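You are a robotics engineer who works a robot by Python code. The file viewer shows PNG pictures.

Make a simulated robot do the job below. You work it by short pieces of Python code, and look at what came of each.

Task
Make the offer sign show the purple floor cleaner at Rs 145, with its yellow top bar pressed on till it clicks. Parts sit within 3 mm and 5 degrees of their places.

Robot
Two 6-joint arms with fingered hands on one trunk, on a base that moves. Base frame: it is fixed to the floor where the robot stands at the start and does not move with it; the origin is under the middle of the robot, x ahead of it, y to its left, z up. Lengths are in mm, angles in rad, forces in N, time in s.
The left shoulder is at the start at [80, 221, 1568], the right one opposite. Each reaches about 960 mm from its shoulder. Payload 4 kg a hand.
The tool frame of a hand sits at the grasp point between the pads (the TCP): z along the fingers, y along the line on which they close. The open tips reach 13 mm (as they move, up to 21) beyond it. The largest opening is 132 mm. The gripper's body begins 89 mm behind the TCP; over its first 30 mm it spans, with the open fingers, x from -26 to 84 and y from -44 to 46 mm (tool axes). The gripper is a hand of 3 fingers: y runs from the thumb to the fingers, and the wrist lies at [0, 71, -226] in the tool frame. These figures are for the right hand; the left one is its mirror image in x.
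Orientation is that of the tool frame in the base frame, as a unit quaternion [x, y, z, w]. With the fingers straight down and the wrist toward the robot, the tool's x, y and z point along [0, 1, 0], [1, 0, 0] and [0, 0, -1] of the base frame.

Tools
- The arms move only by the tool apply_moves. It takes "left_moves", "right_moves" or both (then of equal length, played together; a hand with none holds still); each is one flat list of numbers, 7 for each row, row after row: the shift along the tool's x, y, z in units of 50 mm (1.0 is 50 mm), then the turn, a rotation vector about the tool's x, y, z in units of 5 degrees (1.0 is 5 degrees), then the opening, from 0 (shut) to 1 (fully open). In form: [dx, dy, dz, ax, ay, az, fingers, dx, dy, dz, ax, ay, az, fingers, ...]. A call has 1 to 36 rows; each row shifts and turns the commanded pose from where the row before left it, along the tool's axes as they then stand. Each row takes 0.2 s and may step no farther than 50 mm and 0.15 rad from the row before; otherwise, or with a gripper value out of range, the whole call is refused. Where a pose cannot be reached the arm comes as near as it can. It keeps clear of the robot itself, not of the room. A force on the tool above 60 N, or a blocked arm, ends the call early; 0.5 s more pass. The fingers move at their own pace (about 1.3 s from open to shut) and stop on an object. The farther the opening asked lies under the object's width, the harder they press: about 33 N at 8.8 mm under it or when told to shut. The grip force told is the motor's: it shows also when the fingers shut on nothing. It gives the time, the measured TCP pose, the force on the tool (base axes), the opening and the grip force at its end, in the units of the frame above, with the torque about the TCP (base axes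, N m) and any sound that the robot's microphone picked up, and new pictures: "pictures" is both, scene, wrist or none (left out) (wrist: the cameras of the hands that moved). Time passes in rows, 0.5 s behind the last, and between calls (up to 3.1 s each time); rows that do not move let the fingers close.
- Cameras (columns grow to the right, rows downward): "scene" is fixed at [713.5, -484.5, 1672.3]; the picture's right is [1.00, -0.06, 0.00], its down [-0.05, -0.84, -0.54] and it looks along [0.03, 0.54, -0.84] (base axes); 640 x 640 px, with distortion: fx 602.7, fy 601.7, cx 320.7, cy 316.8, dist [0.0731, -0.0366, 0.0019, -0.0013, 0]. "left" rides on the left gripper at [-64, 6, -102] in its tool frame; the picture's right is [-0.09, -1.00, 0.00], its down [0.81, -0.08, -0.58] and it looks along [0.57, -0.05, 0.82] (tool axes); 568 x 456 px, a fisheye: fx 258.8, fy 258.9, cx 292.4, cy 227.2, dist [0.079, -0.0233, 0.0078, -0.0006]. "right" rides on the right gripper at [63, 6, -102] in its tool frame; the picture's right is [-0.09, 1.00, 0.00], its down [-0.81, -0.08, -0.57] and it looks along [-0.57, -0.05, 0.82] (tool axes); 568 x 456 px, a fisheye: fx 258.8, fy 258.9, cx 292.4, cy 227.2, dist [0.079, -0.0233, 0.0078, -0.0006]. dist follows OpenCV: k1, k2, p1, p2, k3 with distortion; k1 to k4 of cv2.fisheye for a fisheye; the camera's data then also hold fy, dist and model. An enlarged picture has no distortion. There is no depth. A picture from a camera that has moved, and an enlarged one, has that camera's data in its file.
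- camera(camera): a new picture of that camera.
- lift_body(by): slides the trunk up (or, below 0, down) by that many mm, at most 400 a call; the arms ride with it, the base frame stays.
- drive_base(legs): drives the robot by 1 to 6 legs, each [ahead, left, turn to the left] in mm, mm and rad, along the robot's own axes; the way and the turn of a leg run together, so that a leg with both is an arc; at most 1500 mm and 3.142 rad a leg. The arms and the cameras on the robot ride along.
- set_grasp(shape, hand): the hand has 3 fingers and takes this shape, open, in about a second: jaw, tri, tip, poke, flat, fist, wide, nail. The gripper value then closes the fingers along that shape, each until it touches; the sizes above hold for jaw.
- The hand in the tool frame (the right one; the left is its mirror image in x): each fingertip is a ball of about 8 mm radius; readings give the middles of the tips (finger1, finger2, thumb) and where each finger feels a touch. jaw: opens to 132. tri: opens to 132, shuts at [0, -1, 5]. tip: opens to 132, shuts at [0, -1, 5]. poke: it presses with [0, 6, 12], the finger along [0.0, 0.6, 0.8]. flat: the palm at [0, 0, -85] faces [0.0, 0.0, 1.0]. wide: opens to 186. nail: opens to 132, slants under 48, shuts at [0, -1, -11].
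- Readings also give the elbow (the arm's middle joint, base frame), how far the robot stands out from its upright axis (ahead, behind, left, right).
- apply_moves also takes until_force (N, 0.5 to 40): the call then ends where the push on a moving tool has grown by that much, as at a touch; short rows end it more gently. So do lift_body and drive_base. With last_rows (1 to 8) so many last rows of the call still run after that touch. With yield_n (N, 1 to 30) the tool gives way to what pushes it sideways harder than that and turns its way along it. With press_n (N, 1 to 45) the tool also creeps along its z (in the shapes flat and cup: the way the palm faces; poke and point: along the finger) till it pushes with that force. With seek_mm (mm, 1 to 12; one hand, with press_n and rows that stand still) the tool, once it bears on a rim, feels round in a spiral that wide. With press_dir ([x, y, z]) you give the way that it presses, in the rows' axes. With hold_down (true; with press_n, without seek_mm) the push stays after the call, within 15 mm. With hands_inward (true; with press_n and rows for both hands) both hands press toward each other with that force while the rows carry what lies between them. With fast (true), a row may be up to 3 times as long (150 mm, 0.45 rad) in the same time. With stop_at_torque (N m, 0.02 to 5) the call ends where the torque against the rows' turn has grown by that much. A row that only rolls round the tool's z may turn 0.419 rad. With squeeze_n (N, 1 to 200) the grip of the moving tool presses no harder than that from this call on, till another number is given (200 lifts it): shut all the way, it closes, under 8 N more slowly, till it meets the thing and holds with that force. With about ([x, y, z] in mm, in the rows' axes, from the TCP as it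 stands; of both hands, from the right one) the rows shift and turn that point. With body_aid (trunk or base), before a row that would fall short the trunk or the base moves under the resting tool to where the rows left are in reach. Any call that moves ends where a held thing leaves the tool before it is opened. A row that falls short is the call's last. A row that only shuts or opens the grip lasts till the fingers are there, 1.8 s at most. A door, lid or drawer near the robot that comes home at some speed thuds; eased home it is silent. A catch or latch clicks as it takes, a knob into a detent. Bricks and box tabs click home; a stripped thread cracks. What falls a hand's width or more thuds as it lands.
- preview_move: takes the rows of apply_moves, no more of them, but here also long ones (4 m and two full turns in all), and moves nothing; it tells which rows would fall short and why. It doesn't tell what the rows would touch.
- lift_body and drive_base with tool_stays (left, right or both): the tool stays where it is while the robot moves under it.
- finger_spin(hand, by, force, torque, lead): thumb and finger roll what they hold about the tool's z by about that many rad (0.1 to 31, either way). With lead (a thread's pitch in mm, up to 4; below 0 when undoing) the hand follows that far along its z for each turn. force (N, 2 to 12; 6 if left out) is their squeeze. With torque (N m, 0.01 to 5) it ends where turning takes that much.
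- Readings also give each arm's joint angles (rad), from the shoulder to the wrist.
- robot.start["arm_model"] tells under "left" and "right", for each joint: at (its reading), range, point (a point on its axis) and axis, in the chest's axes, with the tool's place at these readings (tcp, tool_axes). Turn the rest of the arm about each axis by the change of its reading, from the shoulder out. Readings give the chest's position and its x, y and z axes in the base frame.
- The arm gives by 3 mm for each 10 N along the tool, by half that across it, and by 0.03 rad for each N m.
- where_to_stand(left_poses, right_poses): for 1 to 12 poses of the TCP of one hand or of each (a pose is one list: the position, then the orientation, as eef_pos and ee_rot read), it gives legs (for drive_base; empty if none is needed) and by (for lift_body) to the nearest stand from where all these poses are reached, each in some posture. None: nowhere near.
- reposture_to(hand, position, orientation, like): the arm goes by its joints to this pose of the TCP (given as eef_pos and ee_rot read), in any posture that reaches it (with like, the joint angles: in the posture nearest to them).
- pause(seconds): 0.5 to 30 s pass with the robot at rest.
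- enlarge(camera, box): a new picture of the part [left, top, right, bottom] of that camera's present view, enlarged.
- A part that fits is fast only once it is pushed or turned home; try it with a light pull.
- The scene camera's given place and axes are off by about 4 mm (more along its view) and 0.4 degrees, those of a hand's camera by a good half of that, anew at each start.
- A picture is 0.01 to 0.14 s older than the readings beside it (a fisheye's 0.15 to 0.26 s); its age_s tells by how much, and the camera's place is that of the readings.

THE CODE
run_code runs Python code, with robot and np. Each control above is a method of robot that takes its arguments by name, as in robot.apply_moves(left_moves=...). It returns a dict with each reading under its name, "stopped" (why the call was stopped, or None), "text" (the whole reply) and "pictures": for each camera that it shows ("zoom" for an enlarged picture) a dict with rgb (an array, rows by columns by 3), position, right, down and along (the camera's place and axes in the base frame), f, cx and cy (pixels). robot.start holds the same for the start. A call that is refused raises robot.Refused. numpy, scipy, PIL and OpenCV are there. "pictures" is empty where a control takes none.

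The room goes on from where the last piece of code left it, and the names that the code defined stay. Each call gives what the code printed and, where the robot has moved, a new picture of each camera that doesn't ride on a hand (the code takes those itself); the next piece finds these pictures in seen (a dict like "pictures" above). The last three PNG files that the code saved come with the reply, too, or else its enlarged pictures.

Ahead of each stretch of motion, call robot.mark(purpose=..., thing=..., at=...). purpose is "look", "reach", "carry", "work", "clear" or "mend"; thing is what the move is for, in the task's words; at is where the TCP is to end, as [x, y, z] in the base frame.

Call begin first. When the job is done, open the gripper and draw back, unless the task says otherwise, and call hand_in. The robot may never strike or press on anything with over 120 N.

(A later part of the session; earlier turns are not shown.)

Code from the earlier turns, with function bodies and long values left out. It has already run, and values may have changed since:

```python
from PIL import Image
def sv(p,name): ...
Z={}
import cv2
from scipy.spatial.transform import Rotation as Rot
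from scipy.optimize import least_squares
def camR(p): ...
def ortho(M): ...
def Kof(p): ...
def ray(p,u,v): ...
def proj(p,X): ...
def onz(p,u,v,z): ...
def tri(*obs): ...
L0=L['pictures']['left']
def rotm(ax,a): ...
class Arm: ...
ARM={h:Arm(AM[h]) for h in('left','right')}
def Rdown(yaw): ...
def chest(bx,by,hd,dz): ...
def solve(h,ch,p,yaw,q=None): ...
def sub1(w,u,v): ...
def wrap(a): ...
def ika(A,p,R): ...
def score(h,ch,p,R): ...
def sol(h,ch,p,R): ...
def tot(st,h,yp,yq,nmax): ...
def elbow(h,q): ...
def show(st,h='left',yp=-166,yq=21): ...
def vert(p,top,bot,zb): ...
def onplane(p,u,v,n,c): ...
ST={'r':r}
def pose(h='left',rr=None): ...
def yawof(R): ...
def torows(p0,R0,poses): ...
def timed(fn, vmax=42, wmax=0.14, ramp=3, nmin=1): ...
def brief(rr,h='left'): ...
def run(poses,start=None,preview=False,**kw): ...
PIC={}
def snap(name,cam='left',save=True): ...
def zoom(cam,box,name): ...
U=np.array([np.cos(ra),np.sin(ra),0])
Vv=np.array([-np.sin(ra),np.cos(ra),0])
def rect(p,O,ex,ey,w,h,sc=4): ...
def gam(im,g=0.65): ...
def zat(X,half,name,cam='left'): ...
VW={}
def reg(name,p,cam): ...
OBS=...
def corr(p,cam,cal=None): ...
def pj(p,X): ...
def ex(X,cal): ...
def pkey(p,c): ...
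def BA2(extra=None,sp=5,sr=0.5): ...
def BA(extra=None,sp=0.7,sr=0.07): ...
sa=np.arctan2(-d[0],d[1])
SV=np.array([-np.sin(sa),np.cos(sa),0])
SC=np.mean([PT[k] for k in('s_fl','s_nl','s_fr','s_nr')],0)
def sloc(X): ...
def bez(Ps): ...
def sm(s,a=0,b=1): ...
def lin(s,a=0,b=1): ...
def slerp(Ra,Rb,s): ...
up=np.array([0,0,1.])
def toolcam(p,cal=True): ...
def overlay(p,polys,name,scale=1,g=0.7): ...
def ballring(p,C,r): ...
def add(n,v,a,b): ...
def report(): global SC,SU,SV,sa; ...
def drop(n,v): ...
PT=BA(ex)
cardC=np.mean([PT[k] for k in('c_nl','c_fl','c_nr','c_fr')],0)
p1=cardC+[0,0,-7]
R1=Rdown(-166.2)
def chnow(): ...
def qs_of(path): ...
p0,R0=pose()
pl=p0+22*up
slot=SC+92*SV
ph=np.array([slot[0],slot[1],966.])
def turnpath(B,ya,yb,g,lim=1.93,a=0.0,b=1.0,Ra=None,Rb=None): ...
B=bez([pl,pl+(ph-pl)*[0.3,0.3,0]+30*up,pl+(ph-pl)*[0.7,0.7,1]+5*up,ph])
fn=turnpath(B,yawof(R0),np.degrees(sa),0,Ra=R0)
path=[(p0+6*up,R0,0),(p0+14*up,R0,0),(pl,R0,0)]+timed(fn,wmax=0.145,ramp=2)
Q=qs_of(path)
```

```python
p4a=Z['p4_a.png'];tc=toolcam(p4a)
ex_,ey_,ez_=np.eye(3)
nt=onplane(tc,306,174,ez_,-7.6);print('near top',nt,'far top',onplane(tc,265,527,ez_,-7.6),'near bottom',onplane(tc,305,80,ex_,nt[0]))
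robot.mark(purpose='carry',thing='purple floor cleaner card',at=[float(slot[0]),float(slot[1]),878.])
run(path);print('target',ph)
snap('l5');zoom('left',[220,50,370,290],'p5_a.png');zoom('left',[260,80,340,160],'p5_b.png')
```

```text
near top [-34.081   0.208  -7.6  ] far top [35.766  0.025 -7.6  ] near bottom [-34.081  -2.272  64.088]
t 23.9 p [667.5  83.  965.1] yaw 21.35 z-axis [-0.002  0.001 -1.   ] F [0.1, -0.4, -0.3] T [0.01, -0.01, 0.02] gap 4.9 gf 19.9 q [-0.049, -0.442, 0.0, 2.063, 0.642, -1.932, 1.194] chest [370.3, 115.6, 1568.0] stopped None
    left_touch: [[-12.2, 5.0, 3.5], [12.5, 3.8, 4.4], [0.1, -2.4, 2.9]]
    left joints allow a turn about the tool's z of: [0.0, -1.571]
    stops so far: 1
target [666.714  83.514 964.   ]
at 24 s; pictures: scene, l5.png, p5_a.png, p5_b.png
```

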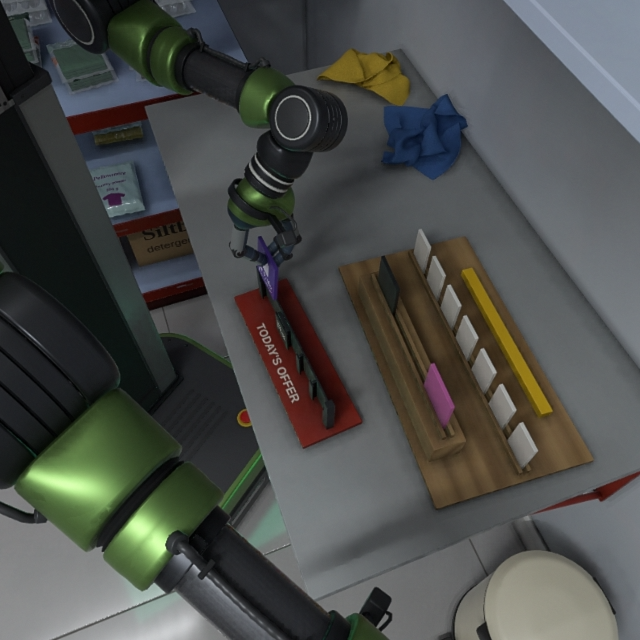

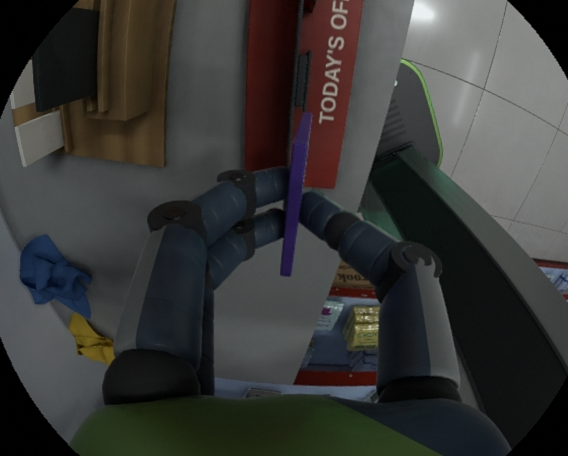

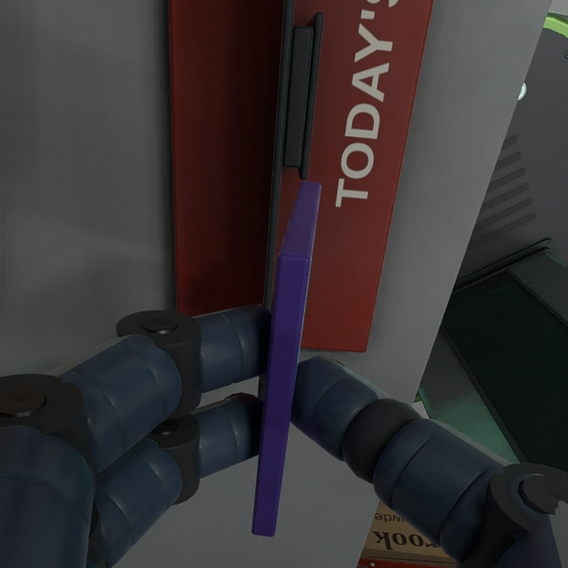

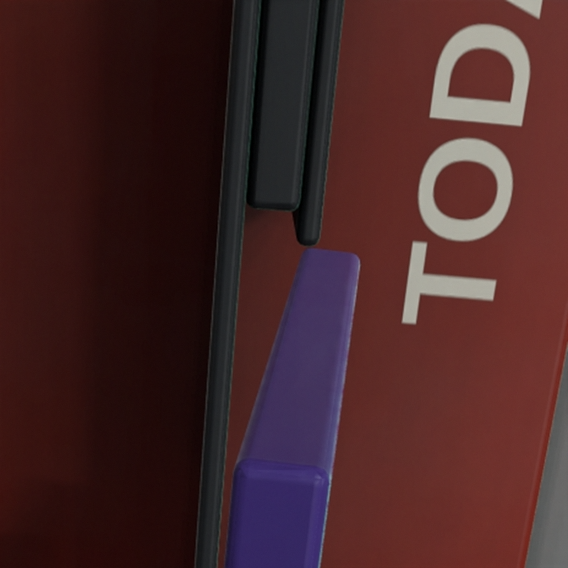

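```python
zoom('scene',[225,225,325,325],'s5.png');zoom('left',[265,0,345,80],'p5_c.png');zoom('left',[230,140,350,290],'p5_d.png')
```

```text
at 24 s; pictures: s5.png, p5_c.png, p5_d.png
```

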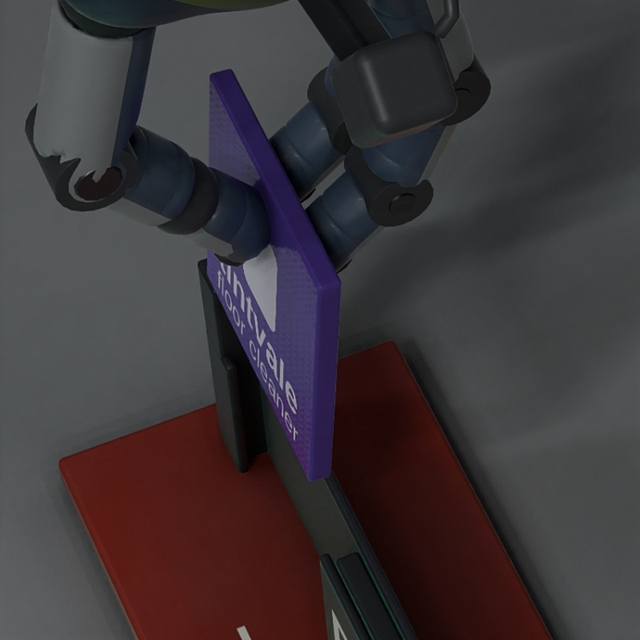

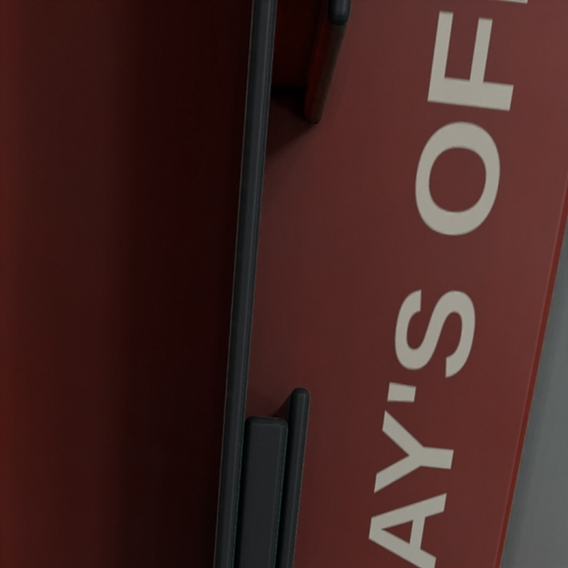

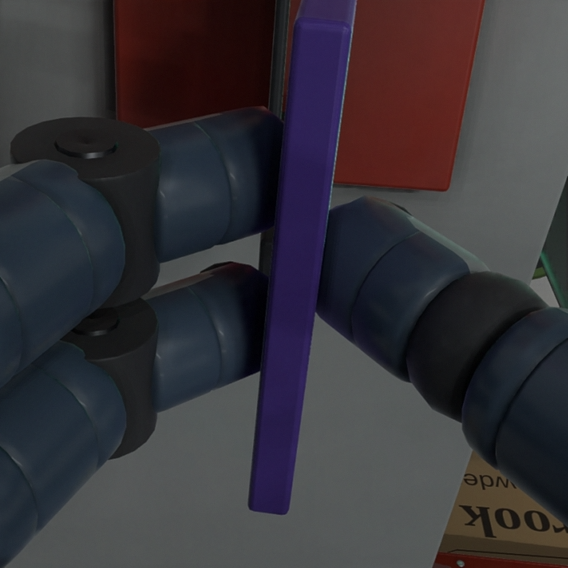

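```python
for n in['p5_a','p5_b','p5_c','p5_d','p4_a']: reg(n,Z[n+'.png'],'left')
reg('s5',Z['s5.png'],'scene')
add('s_nl','p5_d',449,191)
OBS.update({'T1':[('p5_b',402,322),('s_signL',246,435)],'T2':[('p5_b',413,242),('s_signL',261,468)],'T3':[('p5_b',495,301),('s_signL',203,464)],'T4':[('p5_b',497,283),('s_signL',207,474)],
'core_l':[('p5_b',273,209),('s_signL',347,363)],'core_r':[('p5_c',268,418),('s_signL',409,488)],
'lip_l':[('p5_b',307,243),('s_signL',325,364)],'lip_r':[('p5_c',301,390),('s_signL',398,511)],
'h_trf':[('p5_b',330,467),('s5',318,284)],'h_trb':[('p5_b',234,461),('s5',340,278)],
'h_tlf':[('p5_d',289,515),('s5',210,74)],'h_tlb':[('p5_d',248,512),('s5',231,70)],
'h_brf':[('p5_b',360,256),('s5',311,481)],'h_brb':[('p5_b',305,249),('s5',331,475)]})
def ex(X,cal):
    r=[]
    for g in(['bar_nl','bar_fl','bar_nr','bar_fr'],['bd_fr','bd_fl','bd_nl'],['c_nl','c_fl','c_nr','c_fr'],['t0l','t0r','t1l','t1r','t5l','t5r','t6l','t6r'],['s_fl','s_nl','s_fr','s_nr','T1','T2','T3','T4'],['pl_nl','pl_fl','pl_fr','pl_nr'],['core_l','core_r','lip_l','lip_r']):
        zz=np.array([X[n][2] for n in g]);r+=list((zz-zz.mean())/0.3)
    return r
PT=BA(ex)
d=(PT['s_fl']+PT['s_nl']-PT['s_fr']-PT['s_nr']);sa=np.arctan2(-d[0],d[1]);print('sign yaw',np.degrees(sa))
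SU=np.array([np.cos(sa),np.sin(sa),0]);SV=np.array([-np.sin(sa),np.cos(sa),0]);SC=np.mean([PT[k] for k in('s_fl','s_nl','s_fr','s_nr')],0);print(SC)
pt,Rt=pose()
for k in PT:
    if k[:2] in('s_','pl','co','li','h_') or k[0]=='T': print(k,sloc(PT[k]).round(1),(Rt.T@(PT[k]-pt)).round(1) if k[0]=='h' else '')
print('tcp',sloc(pt),toolcam(Z['p5_b.png'])['position'])
c=corr(*VW['p5_c']);b_=corr(*VW['p5_b']);hz=PT['core_l'][2]
print('back plate inner',[sloc(onz(c,*uv,hz)).round(1) for uv in[(276,5),(262,200),(246,410)]],[sloc(onz(b_,*uv,hz)).round(1) for uv in[(246,215),(232,400),(221,560)]])
print('back plate outer',[sloc(onz(c,*uv,hz)).round(1) for uv in[(253,5),(214,560)]],[sloc(onz(b_,*uv,hz)).round(1) for uv in[(233,5),(196,560)]])
print('lip',[sloc(onz(b_,*uv,hz)).round(1) for uv in[(299,232),(320,232)]],[sloc(onz(c,*uv,hz)).round(1) for uv in[(291,400),(310,400),(329,10),(350,10),(338,23)]])
```

```text
{'scene': array([ 3.886, -0.912, -2.059, -0.336,  0.057,  0.163]), 'left': array([-1.212,  0.702, -0.417, -0.217, -0.008,  0.087]), 'right': array([ 0.185,  1.558,  2.559,  0.186,  0.051, -0.015])} 44.86796390712289
[[ 0.32   0.801  0.422  0.043 -0.037 -0.006]
 [-0.378 -0.407  0.094 -0.078  0.078  0.034]
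 [ 1.491  0.501 -1.382 -0.026 -0.064 -0.004]
 [-0.118 -0.729  0.139 -0.016 -0.038 -0.007]
 [-1.464 -0.08   0.677  0.055  0.061 -0.009]]
sign yaw 21.472862954781814
[699.957  -1.967 809.877]
s_fl [ 49.5 149.6  -0.1] 
s_nl [-49.5 150.3   0.1] 
s_fr [  49.6 -149.8    0. ] 
s_nr [ -49.6 -150.1   -0. ] 
pl_nl [ -5.4 140.   77.4] 
pl_fl [  6.2 140.2  77.3] 
pl_fr [  6.  129.1  77.4] 
pl_nr [ -5.4 129.2  77.3] 
T1 [-23.   79.8  -0. ] 
T2 [-23.   68.4  -0. ] 
T3 [-36.8  75.6   0. ] 
T4 [-36.7  72.8  -0. ] 
core_l [ 0.5 59.1 47.1] 
core_r [ 0.7 18.7 47.1] 
lip_l [-4.2 62.2 47. ] 
lip_r [-4.  14.7 46.9] 
h_trf [ -0.3  54.5 166.9] [-36.5  -1.1 -11.7]
h_trb [  5.3  55.  165.6] [-35.9   4.5 -10.4]
h_tlf [ -0.1 124.8 164.3] [33.8 -1.1 -9. ]
h_tlb [  5.5 125.6 162.9] [34.7  4.6 -7.7]
h_brf [-7.2 55.9 90.3] [-35.2  -7.9  64.9]
h_brb [-1.8 55.9 89.6] [-35.1  -2.6  65.6]
tcp [  0.899  90.95  155.223] [ -63.165    6.838 -103.956]
back plate inner [array([  4. , -23.3,  47.1]), array([ 3.6, -4.8, 47.1]), array([ 3.3, 18.5, 47.1])] [array([ 2.8, 60.4, 47.1]), array([ 2.5, 82.6, 47.1]), array([  2.1, 104.2,  47.1])]
back plate outer [array([  7. , -23. ,  47.1]), array([ 6.4, 38. , 47.1])] [array([ 6.4, 38.6, 47.1]), array([  5.5, 104.5,  47.1])]
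lip [array([-3.9, 61.7, 47.1]), array([-6.5, 61.5, 47.1])] [array([-3.3, 16.7, 47.1]), array([-6.1, 16.4, 47.1]), array([ -2.9, -23.5,  47.1]), array([ -5.6, -23.7,  47.1]), array([ -4.2, -22.5,  47.1])]
at 24 s; pictures: none, as the robot has not moved
```

```python
# nominal camera mount from pictures taken at rest
ms=[]
for p,(pt,Rt) in[(L0,pose('left',robot.start)),(PIC['l2'],PIC['l2']['tool'])]:
    ms.append((Rt.T@(np.array(p['position'])-pt),ortho(camR(p))@Rt));print(ms[-1])
MP=np.mean([m[0] for m in ms],0);MR=ortho(np.mean([m[1] for m in ms],0))
def toolof(p):
    Rt=MR.T@ortho(camR(p));Rt=Rt.T if False else (ortho(camR(p)).T@MR);return np.array(p['position'])-Rt@MP,Rt
def toolcam(p):
    q=corr(p,'left');pt,Rt=toolof(p);q['position']=Rt.T@(np.array(q['position'])-pt)
    for k in('right','down','along'): q[k]=Rt.T@np.array(q[k])
    return q
def now():
    return toolof(robot.camera(camera='left')['pictures']['left'])
pt,Rt=now();print(pt,yawof(Rt),Rt[:,2],pose()[0])
tc=toolcam(p4a);print('at grasp',onplane(tc,306,174,ez_,-7.6),onplane(tc,265,527,ez_,-7.6),onplane(tc,305,80,ex_,-34.5))
tb=toolcam(Z['p5_b.png']);td=toolcam(Z['p5_d.png']);print('now',onplane(tb,282,464,ez_,-7.6),onplane(td,268,514,ez_,-7.6),onplane(tb,332,252,ex_,-34.5))
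def boxfit(obs,pt,Rt,W0,H0,sw=0.3):
    # obs: (corrected view, (sx,sy,top0/bottom1), u, v); box frame: x along width, y thickness, z down from top edge
    def corner(x,c): return x[:3]+Rot.from_rotvec(np.radians(x[3:6])).apply([c[0]*x[6]/2,c[1]*x[7]/2,c[2]*x[8]])
    def f(x):
        r=[]
        for p,c,a,b in obs:
            X=pt+Rt@corner(x,c);dep=(X-p['position'])@p['along'];e=(pj(p,X)[0]-[a,b])*dep/p['f']
            if dep>500: e=(e-x[9:11])/0.45
            else: e=e/0.15
            r+=list(e)
        return np.r_[r,(x[6]-W0)/sw,(x[7]-5.5)/0.5,(x[8]-H0)/sw,x[9:11]/1.0,(x[2]+8)/5]
    s=least_squares(f,[0,0,-8,0,0,0,W0,5.5,H0,0,0],method='lm');print('box',s.x.round(2),'cost',round(s.cost,1));return s.x
cb=corr(*VW['p5_b']);cd=corr(*VW['p5_d']);s5=corr(*VW['s5'])
obs=[(cb,(-1,-1,0),330,467),(cb,(-1,1,0),234,461),(cd,(1,-1,0),289,515),(cd,(1,1,0),248,512),(cb,(-1,-1,1),360,254),(cb,(-1,1,1),305,249)]
obsS=[(s5,(-1,-1,0),318,284),(s5,(-1,1,0),340,278),(s5,(1,-1,0),210,74),(s5,(1,1,0),231,70),(s5,(-1,-1,1),311,481),(s5,(-1,1,1),331,475)]
bx=boxfit(obs+obsS,pt,Rt,70,75,2);bx2=boxfit(obs,pt,Rt,70,75)
c5=corr(*VW['p5_a'])
print('base edges',[sloc(onz(c5,*uv,SC[2])).round(1) for uv in[(433,2),(367,349),(168,2),(176,300)]])
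def srect(p,z,u0,u1,v0,v1,sc=8): return rect(p,SC*[1,1,0]+z*up+u1*SU+v0*SV,-SU,SV,u1-u0,v1-v0,sc)
im=np.maximum.reduce([srect(corr(*VW[n]),hz,-14,14,-35,110) for n in('p5_b','p5_c')])
im=gam(im.astype(float),0.5)
for u in(-10,-5,0,5,10): im[::6,int((14-u)*8)]=(0,255,0)
for v in range(-30,111,10): im[int((v+35)*8),:12]=(255,255,0)
Image.fromarray(np.ascontiguousarray(np.rot90(im))).save('o.png')
```

```text
(array([ -65.225,    8.616, -103.2  ]), array([[-0.09 , -0.996, -0.002],
       [ 0.815, -0.072, -0.575],
       [ 0.573, -0.054,  0.818]]))
(array([ -62.138,    4.551, -103.036]), array([[-0.094, -0.996, -0.   ],
       [ 0.814, -0.076, -0.576],
       [ 0.573, -0.054,  0.817]]))
[666.645  82.684 965.16 ] 21.390878856199823 [-0.001  0.001 -1.   ] [667.5  83.  965.1]
at grasp [-34.949   0.8    -7.6  ] [35.45   0.666 -7.6  ] [-34.5    -1.794  66.891]
now [-34.919   2.034  -7.6  ] [35.83  2.1  -7.6 ] [-34.5    -5.039  66.676]
box [ -1.78   2.2  -10.71   5.4    0.66  -0.02  67.81   5.59  75.86  -0.08   0.  ] cost 6.2
box [-0.03  2.06 -8.13  5.46  0.37 -0.01 69.97  5.74 75.01  0.    0.  ] cost 3.9
base edges [array([-49.5,   5.4,   0. ]), array([-51.7, 149.9,   0. ]), array([50. , 14.6,  0. ]), array([ 48.9, 132. ,   0. ])]
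Traceback (most recent call last):
  File "code32", line 40, in <module>
    for v in range(-30,111,10): im[int((v+35)*8),:12]=(255,255,0)
                                ~~^^^^^^^^^^^^^^^^^^^
IndexError: index 1160 is out of bounds for axis 0 with size 1160
at 24 s; pictures: none, as the robot has not moved
```

```python
MP=np.array([-63.8,6.2,-102.4])
def sview(names,z,u0,u1,v0,v1,sc=8,g=0.5,marks=()):
    im=np.maximum.reduce([srect(corr(Z[n+'.png'],'left'),z,u0,u1,v0,v1,sc) for n in names])
    im=np.ascontiguousarray(np.rot90(gam(im.astype(float),g)))  # columns: v rising; rows: u rising downward
    H,W=im.shape[:2]
    for u in range(int(np.ceil(u0/5))*5,u1,5):
        r_=int(round(H-1-(u1-u)*sc))
        if 0<=r_<H: im[r_,::10]=(0,255,0);cv2.putText(im,str(u),(2,r_-2),0,0.4,(0,255,0))
    for v in range(int(np.ceil(v0/5))*5,v1,5):
        c_=int((v-v0)*sc);im[::10,c_]=(255,255,0);cv2.putText(im,str(v),(c_+2,12),0,0.4,(255,255,0))
    return im
i1=sview(['p5_c'],hz,-12,12,-32,38,16);i2=sview(['p5_b'],hz,-12,12,36,106,16)
Image.fromarray(np.vstack([i1,i2])).save('o.png')
```

```text
at 24 s; pictures: o.png
```

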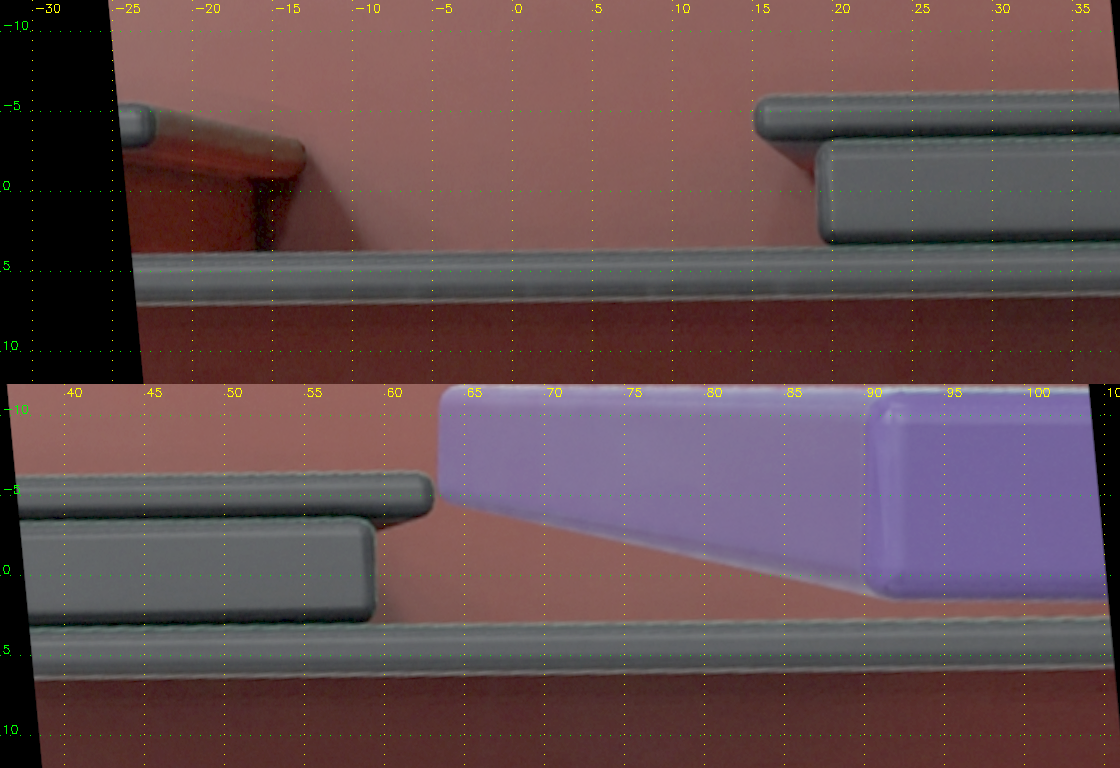

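```python
def held(x):
    Rc=Rot.from_rotvec(np.radians(x[3:6])).as_matrix();return x[:3]+Rc@[-x[6]/2,0,x[8]],Rc
def want(Pb,Rc,Pw,yaw):
    Rt=Rdown(yaw)@Rc.T;return np.array(Pw)-Rt@Pb,Rt
Pb,Rc=held(bx*np.r_[np.ones(9),1,1]);Pb2,Rc2=held(bx2);print(Pb,Pb2)
Pb=(Pb+Pb2)/2;Rc=slerp(Rc,Rc2,0.5)
SY=22.0
p0,R0=now()
Pw=SC*[1,1,0]-0.3*SU+(59.35+0.6-1.5)*SV+(hz+7)*up
p1,R1=want(Pb,Rc,Pw,SY);print(p0,p1,R1[:,2])
b0=p0+R0@Pb
def tip_path(b0,R0,b1,R1,Pb,fr,g=0):
    out=[]
    for a,b in fr:
        Rm=slerp(R0,R1,a);out.append((b0+(b1-b0)*np.array([a,a,b])-Rm@Pb,Rm,g))
    return out
path=tip_path(b0,R0,Pw,R1,Pb,[(0.3,0.05),(0.75,0.18),(1,0.4),(1,0.7),(1,0.92),(1,1)])
run(path,start=(p0,R0),until_force=4)
print('target',p1,'now',now()[0])
zoom('left',[255,50,345,170],'p6_b.png');zoom('left',[230,140,350,290],'p6_d.png');zoom('scene',[235,235,315,315],'s6.png')
```

```text
[-34.825  -4.934  65.198] [-34.535  -5.081  66.766]
[666.959  82.934 965.878] [663.927  84.554 929.865] [ 0.091  0.027 -0.995]
t 26.0 p [664.3  83.4 929.4] yaw 21.97 z-axis [ 0.088  0.03  -0.996] F [-0.1, -0.7, 0.2] T [-0.01, -0.01, 0.0] gap 4.9 gf 20.2 q [-0.143, -0.473, 0.0, 1.991, 0.559, -1.749, 1.196] chest [370.2, 115.7, 1568.0] stopped None
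    left_touch: [[-12.0, 2.5, 3.6], [12.1, 4.3, 3.9], [0.2, -2.1, 3.6]]
    left joints allow a turn about the tool's z of: [0.524, -1.396]
    stops so far: 1
target [663.927  84.554 929.865] now [663.545  84.912 927.19 ]
at 26 s; pictures: scene, p6_b.png, p6_d.png, s6.png
```

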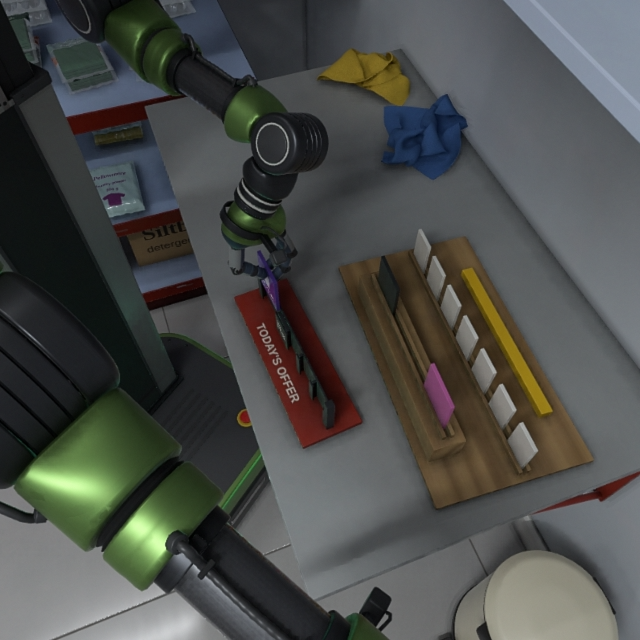

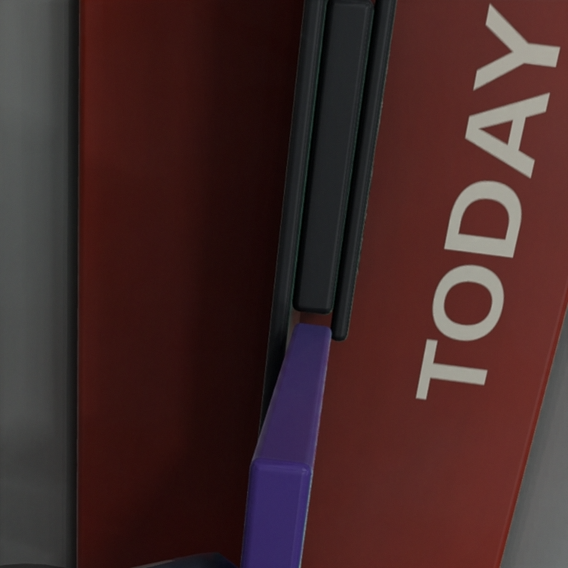

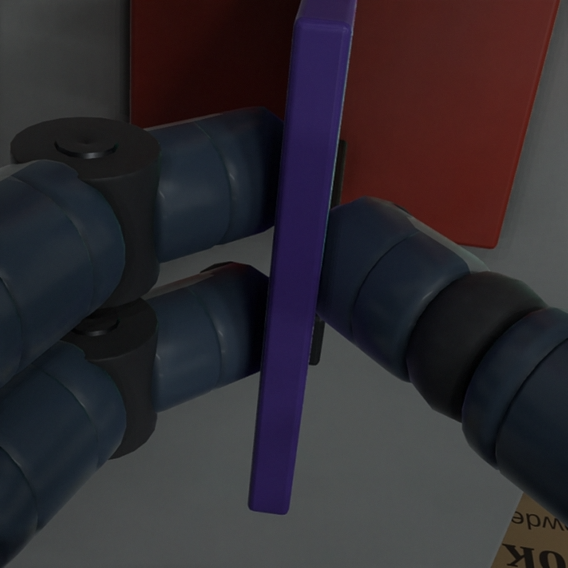

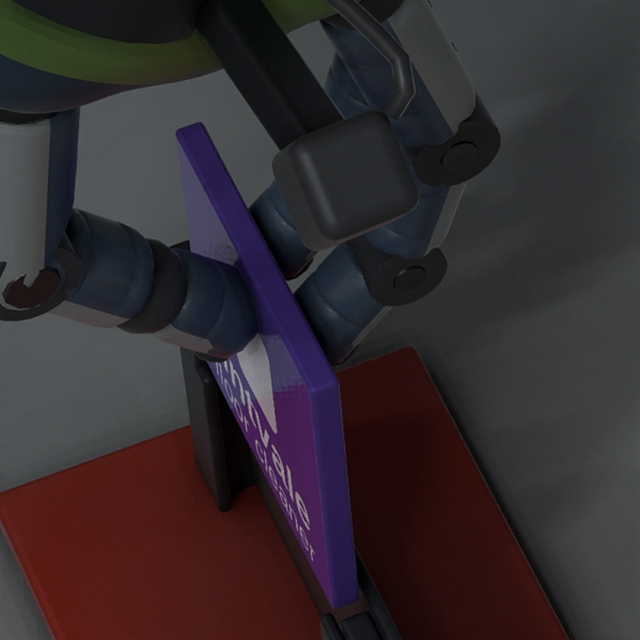

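```python
zoom('left',[285,105,325,145],'p6_e.png');zoom('scene',[262,296,292,326],'s6e.png')
for n in('p6_e','s6e'):
    im=gam(np.asarray(Z[n+'.png']['rgb']).astype(float),0.55);Image.fromarray(im).save(n+'.png')
```

```text
at 26 s; pictures: p6_e.png, s6e.png
```

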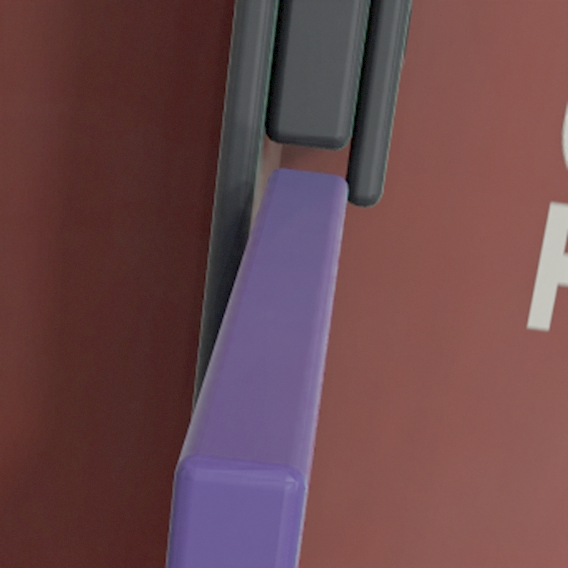

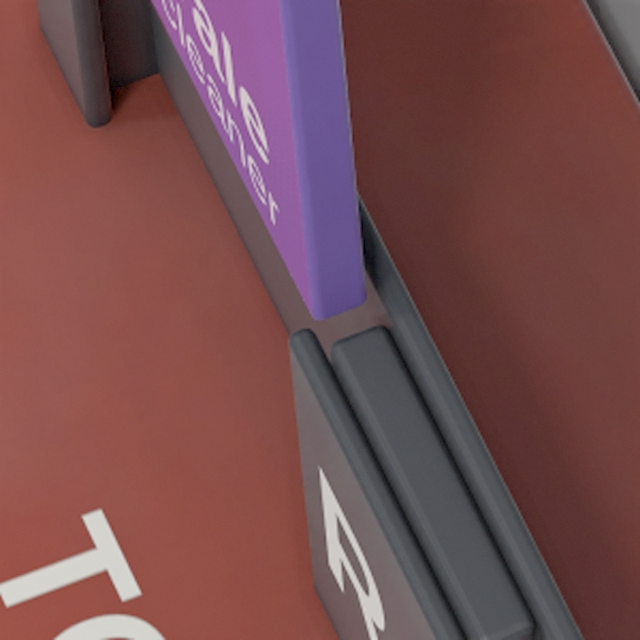

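```python
e=corr(Z['p6_e.png'],'left');s_=corr(Z['s6e.png'],'scene')
A_,ra_=tri((e,310,171),(s_,339,310));B_,rb_=tri((e,306,146),(s_,359,335));print(sloc(A_),ra_,sloc(B_),rb_,sloc(A_)-sloc(B_))
T_,_=tri((corr(Z['p6_b.png'],'left'),281,460),(corr(Z['s6.png'],'scene'),322,390));print('top near',sloc(T_),_)
T2,_=tri((corr(Z['p6_d.png'],'left'),268,513),(corr(Z['s6.png'],'scene'),188,127));print('top far',sloc(T2),_)
zb=A_[2];zs=B_[2]
print('card bottom u',sloc(onz(e,273,171,zb)),sloc(onz(e,348,180,zb)),'slot u',sloc(onz(e,263,145,zs)),sloc(onz(e,350,180,zs)))
b6=corr(Z['p6_b.png'],'left');print('plate outer',[sloc(onz(b6,*uv,zs)).round(2) for uv in[(304,3),(259,430)]])
d6=corr(Z['p6_d.png'],'left');print('post lip outer',sloc(onz(d6,347,142,zs)),'post top front',sloc(onz(d6,319,364,zs+30)),sloc(onz(d6,325,318,zs+30)))
```

```text
[-0.987 58.202 54.455] [0.18, 0.18] [ 0.01  56.995 50.871] [0.25, 0.25] [-0.997  1.206  3.584]
top near [ -1.003  58.412 127.231] [0.15, 0.15]
top far [ -1.006 129.427 124.985] [0.56, 0.56]
card bottom u [ 1.832 58.452 54.455] [-3.618 58.404 54.455] slot u [ 2.914 57.383 50.871] [-3.753 58.962 50.871]
plate outer [array([ 6.02, 19.66, 50.87]), array([ 6.  , 75.7 , 50.87])]
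post lip outer [ -5.568 102.543  50.871] post top front [ -6.058 133.683  80.871] [ -5.919 123.49   80.871]
at 26 s; pictures: none, as the robot has not moved
```

```python
p0,R0=now();dl=0.5*SU-0.4*SV
path=[(p0+dl*a-up*d,R0,0) for a,d in[(1,1),(1,4),(1,9),(1,14),(1,19),(1,24),(1,29),(1,34),(1,39),(1,44),(1,47.5),(1,50),(1,52),(1,53.5),(1,55)]]
run(path,start=(p0,R0),until_force=5)
print('went',now()[0]-p0)
zoom('left',[255,20,345,170],'p7_b.png');zoom('scene',[235,250,315,330],'s7.png')
```

```text
t 29.7 p [665.1  84.3 876.2] yaw 21.97 z-axis [ 0.088  0.03  -0.996] F [0.8, 2.2, 1.6] T [0.03, -0.01, 0.01] gap 5.0 gf 20.3 q [-0.141, -0.436, 0.0, 1.815, 0.55, -1.63, 1.119] chest [370.6, 116.1, 1567.9] stopped stopped in row 15 (left hand): the force on the tool changed by as much as was asked; the commanded pose now lies on the row's line, as far along as the tool got
    left_touch: [[-11.1, 2.9, 4.5], [12.3, 5.0, 4.3], [-0.1, -2.8, 3.3]]
    left joints allow a turn about the tool's z of: [0.873, -1.396]
    stops so far: 1
    stopped in row 15 (left hand): the force on the tool changed by as much as was asked; the commanded pose now lies on the row's line, as far along as the tool got
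went [  1.316  -1.686 -49.679]
at 30 s; pictures: scene, p7_b.png, s7.png
```

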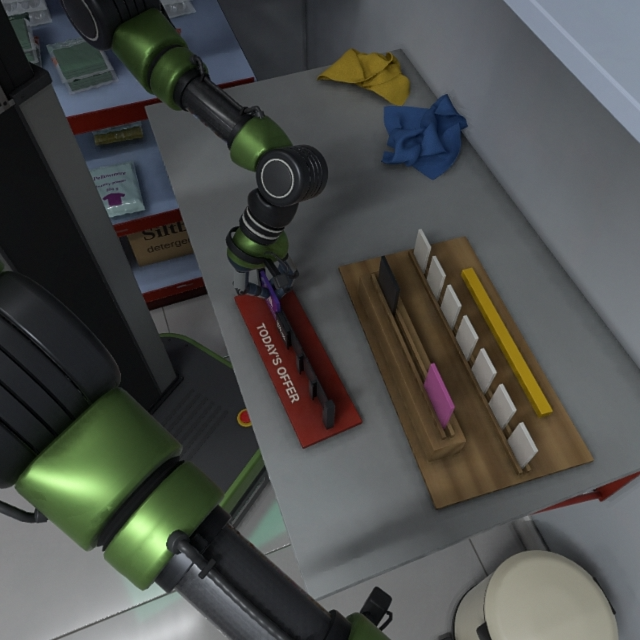

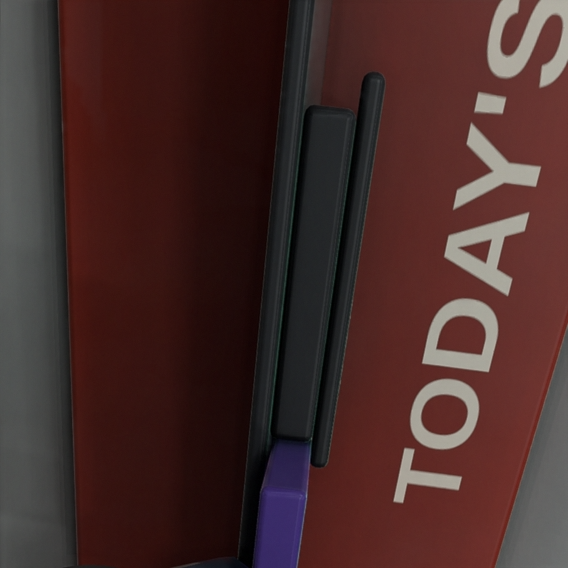

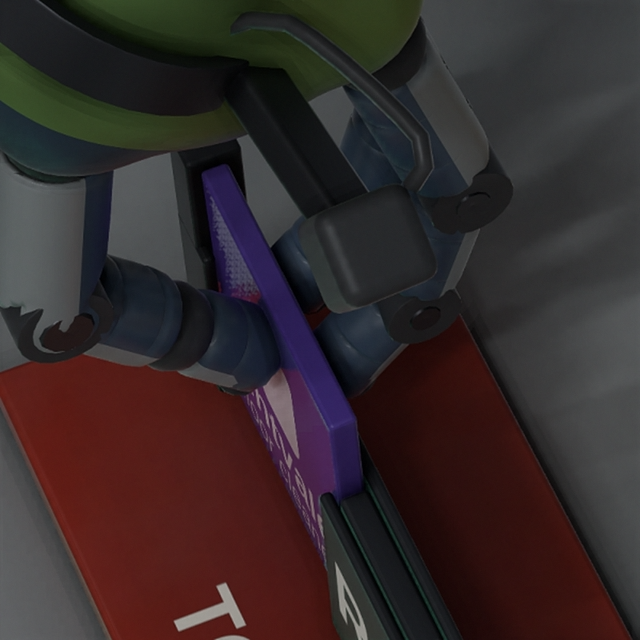

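```python
def tileC(i):
    a=(PT['t0l']+PT['t0r'])/2;P=np.array([(PT[f't{k}l']+PT[f't{k}r'])/2 for k in(0,1,5,6)]);A=np.c_[np.ones(4),[0,1,5,6]]
    return np.linalg.lstsq(A,P,rcond=None)[0].T@[1,i]
def boxd(X,C,ax,half):
    l=np.abs((X-C)@np.array(ax).T)-half;return np.linalg.norm(np.maximum(l,0),axis=1)+np.minimum(l.max(1),0)
def obstacles(skip=()):
    o={'sign':(SC+39*up,[SU,SV,up],np.array([6.5,141,39])),'black':(cardC+92*Vv-37*up,[U,Vv,up],np.array([3,36,38])),'pink':(cardC-92*Vv-37*up,[U,Vv,up],np.array([3,36,38])),'block':(cardC-98*up,[U,Vv,up],np.array([22,150,32]))}
    for i in range(7): o[f't{i}']=(tileC(i)-37*up,[U,Vv,up],np.array([3,22.5,37]))
    return {k:v for k,v in o.items() if k not in skip}
def clear(path,skip=(),heldpts=None,frm=0,to=None):
    best={}
    for j,(p,Rm,g) in list(enumerate(path))[frm:to]:
        y=9+66*g
        pts=[(sx,y,5,9) for sx in(-12,12)]+[(0,-y,4,9)]+[(sx,y+12,-15,12) for sx in(-12,12)]+[(sx,y+20,-47,14) for sx in(-12,12)]+[(0,-y-28,-43,14),(0,-y-14,-18,11),(-64,6,-102,25),(0,0,-115,48)]
        if heldpts is not None: pts+=[(*h,0) for h in heldpts]
        pts=np.array(pts,float);X=p+pts[:,:3]@Rm.T
        for k,b in obstacles(skip).items():
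            d=(boxd(X,*b)-pts[:,3]).min()
            if k not in best or d<best[k][0]: best[k]=(round(float(d)),j)
    print({k:v for k,v in best.items() if v[0]<40})
def plan_back(target,yawb=-166.2,zc=(985,990),G=0.2):
    p0,R0=now();pl=p0+30*up;ya=yawof(R0)
    c1=pl+(target-pl)*0.22;c1[2]=zc[0];c2=pl+(target-pl)*0.93;c2[2]=zc[1]
    fn=turnpath(bez([pl,c1,c2,target]),ya,yawb,G,Ra=R0)
    return (p0,R0),[(p0,R0,G),(p0+6*up,R0,G),(p0+17*up,R0,G),(pl,R0,G)]+timed(fn,wmax=0.145,ramp=2)
t3=tileC(3);print(t3)
st,path=plan_back(t3+26*up)
print(len(path));clear(path,frm=3);Q=qs_of(path);print(Q.min(0),Q.max(0));run(path,start=st,preview=True)
```

```text
[975.146  -5.331 880.745]
lean 26.8 lim 1.93
29
{'sign': (12, 3), 'black': (15, 17), 't2': (30, 28), 't3': (19, 28), 't4': (31, 28)}
[ -0.146  -0.476   1.312  -0.702  -1.86   -2.057 106.225] [ -0.032   0.174   2.058   0.556  -1.094   1.177 285.191]
every row is in reach
left fingertips at the last pose, as now bent (base frame): [[964.0, 5.0, 903.0], [970.0, -18.0, 903.0], [983.0, -2.0, 904.0]]
at 30 s; pictures: scene
```

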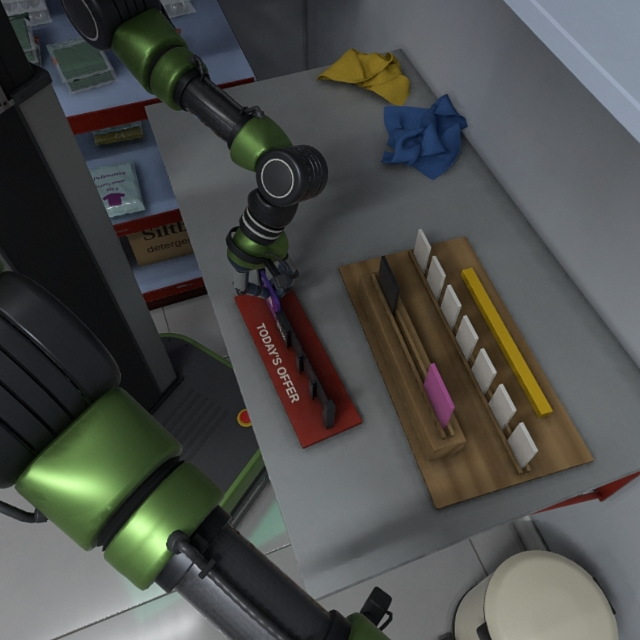

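```python
def go_back(target,thing,grasp,**kw):
    st,path=plan_back(target,**kw);clear(path,frm=3)
    robot.mark(purpose='clear',thing=kw.get('prev','offer sign'),at=[float(x) for x in path[3][0]])
    rr=run(path[:4],start=st)
    if rr['stopped']: return
    robot.mark(purpose='reach',thing=thing,at=[float(x) for x in grasp])
    run(path[4:],start=path[3][:2]);print('target',target,'now',now()[0])
go_back(t3+26*up,'digit tile 1',t3-7*up,zc=(1000,1005))
zoom('left',[220,90,370,290],'p8_a.png');zoom('scene',[225,250,325,350],'s8.png')
```

```text
lean 28.4 lim 1.93
{'sign': (12, 3), 'black': (26, 17), 't2': (30, 29), 't3': (19, 29), 't4': (31, 29)}
t 32.5 p [664.3  83.1 905.2] yaw 21.97 z-axis [ 0.088  0.03  -0.996] F [-0.3, -0.1, 0.6] T [-0.04, -0.03, 0.0] gap 27.0 gf 0.0 q [-0.14, -0.457, 0.0, 1.915, 0.553, -1.698, 1.157] chest [370.1, 115.8, 1568.0] stopped None
    left joints allow a turn about the tool's z of: [0.698, -1.396]
    stops so far: 1
t 38.2 p [976.5  -5.1 906.6] yaw -166.19 z-axis [ 0.001 -0.006 -1.   ] F [0.4, -0.5, 0.1] T [0.04, 0.04, 0.03] gap 27.0 gf 0.2 q [-0.024, 0.159, 0.0, 1.319, -0.607, -1.079, -2.051] chest [369.3, 115.4, 1567.3] stopped None
    left joints allow a turn about the tool's z of: [0.698, -5.411]
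    stops so far: 1
target [975.146  -5.331 906.745] now [978.314  -6.463 905.805]
at 38 s; pictures: scene, p8_a.png, s8.png
```

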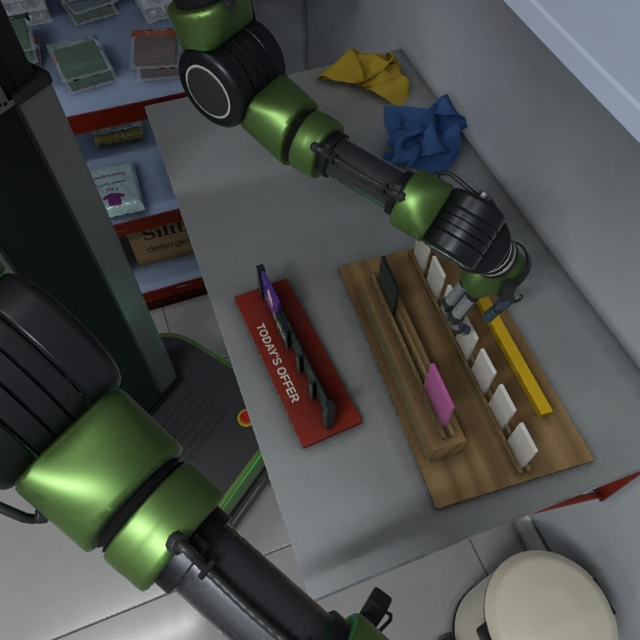

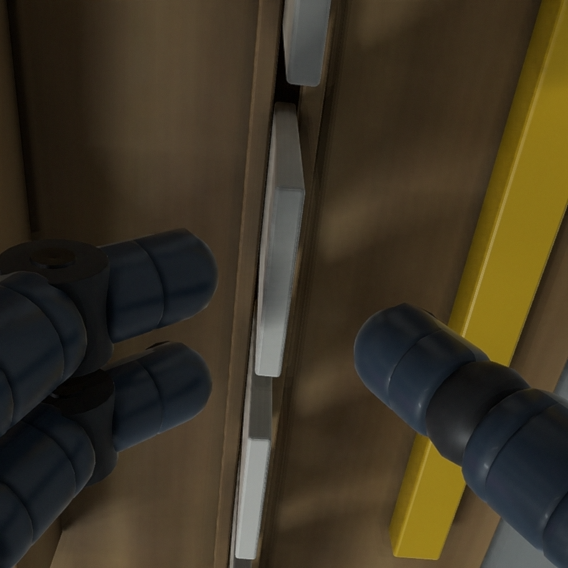

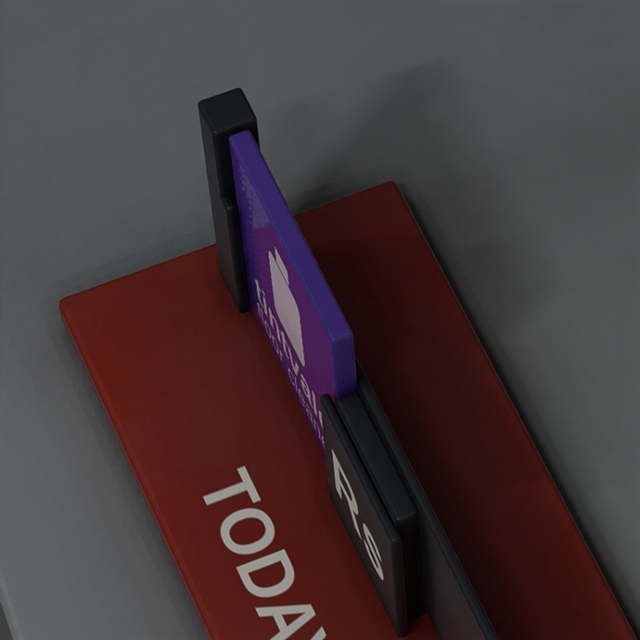

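```python
def grasp_tile(z,near,far,depth=7.5,ztop=880.7):
    tc=toolcam(z);p0,R0=toolof(z);h=(p0[2]+pose()[0][2])/2-ztop
    a=onplane(tc,*near,ez_,h);b=onplane(tc,*far,ez_,h);print('top edge in tool',a,b,np.linalg.norm(a-b))
    c=(a+b)/2;dy=np.degrees(np.arctan2(b[1]-a[1],b[0]-a[0]));print('centre',c,'turn',dy)
    R1=Rdown(-166.2);p1=p0+R0@c+depth*-up-R1@[0,0.8,0]
    path=[(p0+(p1-p0)*np.array([a,a,b]),slerp(R0,R1,a),0.2) for a,b in[(0.7,0.25),(1,0.65),(1,0.92),(1,1)]]+[(p1,R1,0.0)]
    run(path,start=(p0,R0),squeeze_n=20);print('target',p1)
grasp_tile(Z['p8_a.png'],(290,190),(268,376))
zoom('left',[220,90,370,290],'p9_a.png')
```

```text
top edge in tool [-22.257   0.759  25.502] [20.385  1.273 25.502] 42.644850365159066
centre [-0.936  1.016 25.502] turn 0.6907062915036409
t 41.2 p [974.8  -3.2 872.7] yaw -166.19 z-axis [ 0.001  0.004 -1.   ] F [-0.6, -0.5, -0.7] T [-0.01, 0.05, 0.0] gap 4.0 gf 20.7 q [-0.028, 0.183, 0.0, 1.187, -0.651, -0.998, -1.977] chest [369.3, 115.2, 1567.3] stopped None
    left_touch: [[-11.9, 4.7, 4.1], [12.9, 5.0, 5.0], [0.7, -0.9, 3.1]]
    left joints allow a turn about the tool's z of: [0.698, -1.92]
    stops so far: 1
target [977.889  -5.776 872.798]
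at 41 s; pictures: scene, p9_a.png
```

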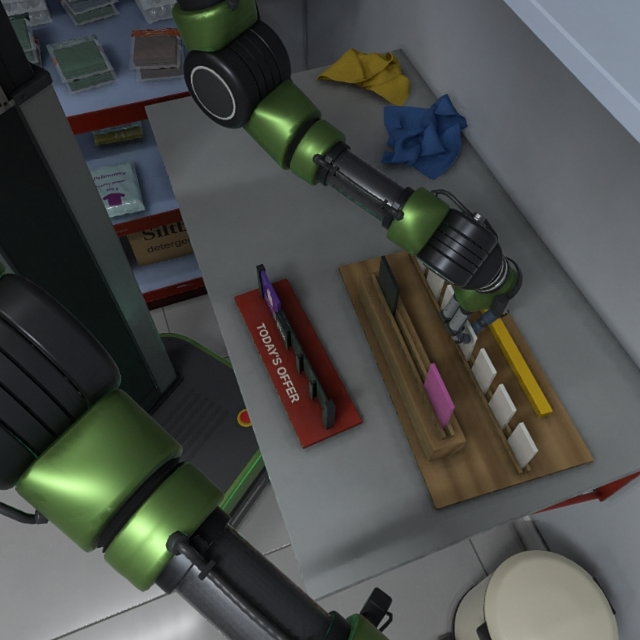

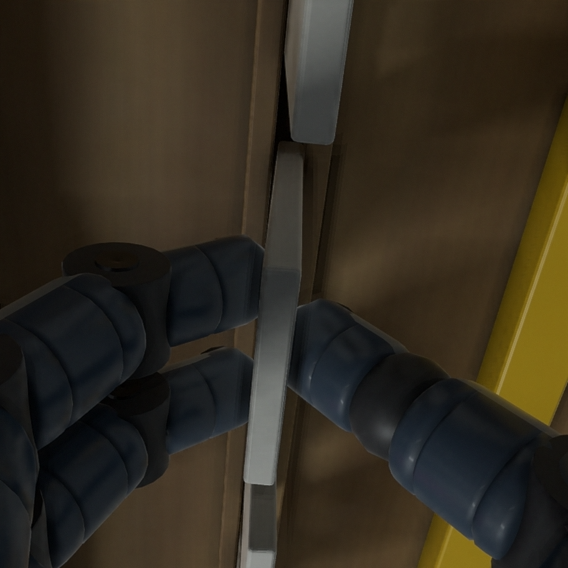

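```python
RcT=Rot.from_rotvec(np.radians([5.4,0,0])).as_matrix();PbT=np.array([-22,-4.6,66.5])
HP=[(sx,-4.6,67) for sx in(-22,22)]+[(sx,-1,30) for sx in(-22,22)]
def plan_carry(vnear,h=14,zc=(1040,1020)):
    p0,R0=now();pl=p0+24*up
    p1,R1=want(PbT,RcT,SC*[1,1,0]+(0.1-0.0095*(vnear-19))*SU+vnear*SV+(hz+1+h)*up,SY)
    c1=pl+(p1-pl)*0.03;c1[2]=zc[0];c2=pl+(p1-pl)*0.8;c2[2]=zc[1]
    fn=turnpath(bez([pl,c1,c2,p1]),yawof(R0),SY,0,Ra=R0,Rb=R1)
    return (p0,R0),[(p0+5*up,R0,0),(p0+13*up,R0,0),(pl,R0,0)]+timed(fn,wmax=0.145,ramp=2)
st,path=plan_carry(-25.5)
print(len(path));clear(path,skip=('t3','sign'),heldpts=HP,frm=2);Q=qs_of(path);print(Q.min(0),Q.max(0));run(path,start=st,preview=True)
for p,Rm,g in path[-8:]: print([sloc(p+Rm@h).round() for h in HP[:2]])
```

```text
lean 33.2 lim 1.93
29
{'t2': (16, 2), 't4': (19, 3)}
[-0.27  -0.325  1.196 -0.706 -1.857 -2.042 85.438] [ -0.025   0.198   2.062   0.592  -1.021   1.371 286.39 ]
every row is in reach
left fingertips at the last pose, as now bent (base frame): [[712.0, -10.0, 934.0], [704.0, 12.0, 934.0], [692.0, -5.0, 934.0]]
[array([ 50., -71., 121.]), array([ 82., -42., 111.])]
[array([ 39., -65., 114.]), array([ 66., -32., 103.])]
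[array([ 29., -59., 106.]), array([ 51., -23.,  95.])]
[array([ 20., -52.,  97.]), array([ 38., -13.,  87.])]
[array([ 13., -45.,  87.]), array([25., -3., 79.])]
[array([  7., -37.,  77.]), array([14.,  6., 72.])]
[array([  2., -29.,  67.]), array([ 5., 14., 65.])]
[array([  1., -25.,  62.]), array([ 0., 18., 62.])]
at 41 s; pictures: scene
```

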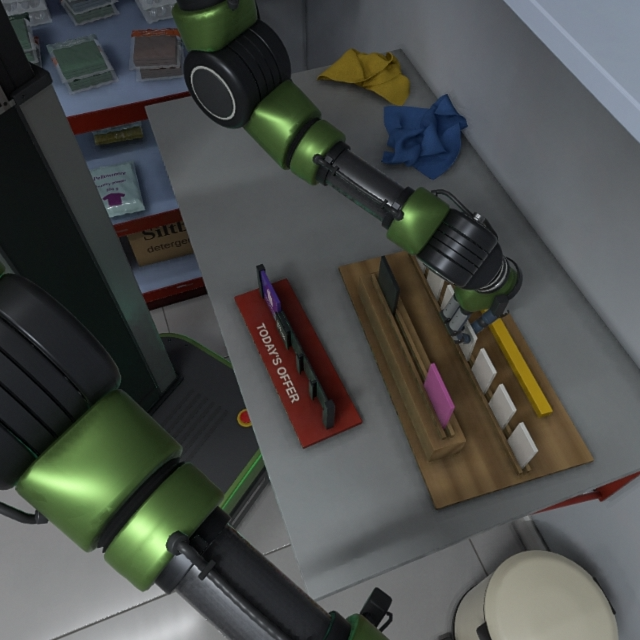

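```python
robot.mark(purpose='carry',thing='digit tile 1',at=[float(x) for x in path[-1][0]-62*up])
run(path,start=st);print('target',path[-1][0],'now',now()[0])
def zg(cam,box,name,g=0.6):
    z=zoom(cam,box,name+'.png');Image.fromarray(gam(np.asarray(z['rgb']).astype(float),g)).save(name+'.png');return z
zg('left',[255,100,335,270],'q1_a');zg('left',[272,112,332,172],'q1_b');zg('scene',[265,285,335,355],'q1_s')
```

```text
t 47.5 p [697.6  -3.5 937.9] yaw 21.54 z-axis [ 0.091  0.035 -0.995] F [0.6, 0.2, 0.2] T [0.02, -0.01, 0.01] gap 4.1 gf 19.8 q [-0.279, -0.237, 0.0, 1.848, 0.586, -1.758, 1.36] chest [370.2, 115.4, 1568.5] stopped None
    left_touch: [[-12.0, 5.0, 4.3], [11.8, 5.2, 3.4], [0.2, -0.8, 2.4]]
    left joints allow a turn about the tool's z of: [0.349, -1.396]
    stops so far: 1
target [699.98   -5.736 938.654] now [698.638  -3.85  938.085]
at 47 s; pictures: scene, q1_a.png, q1_b.png, q1_s.png
```

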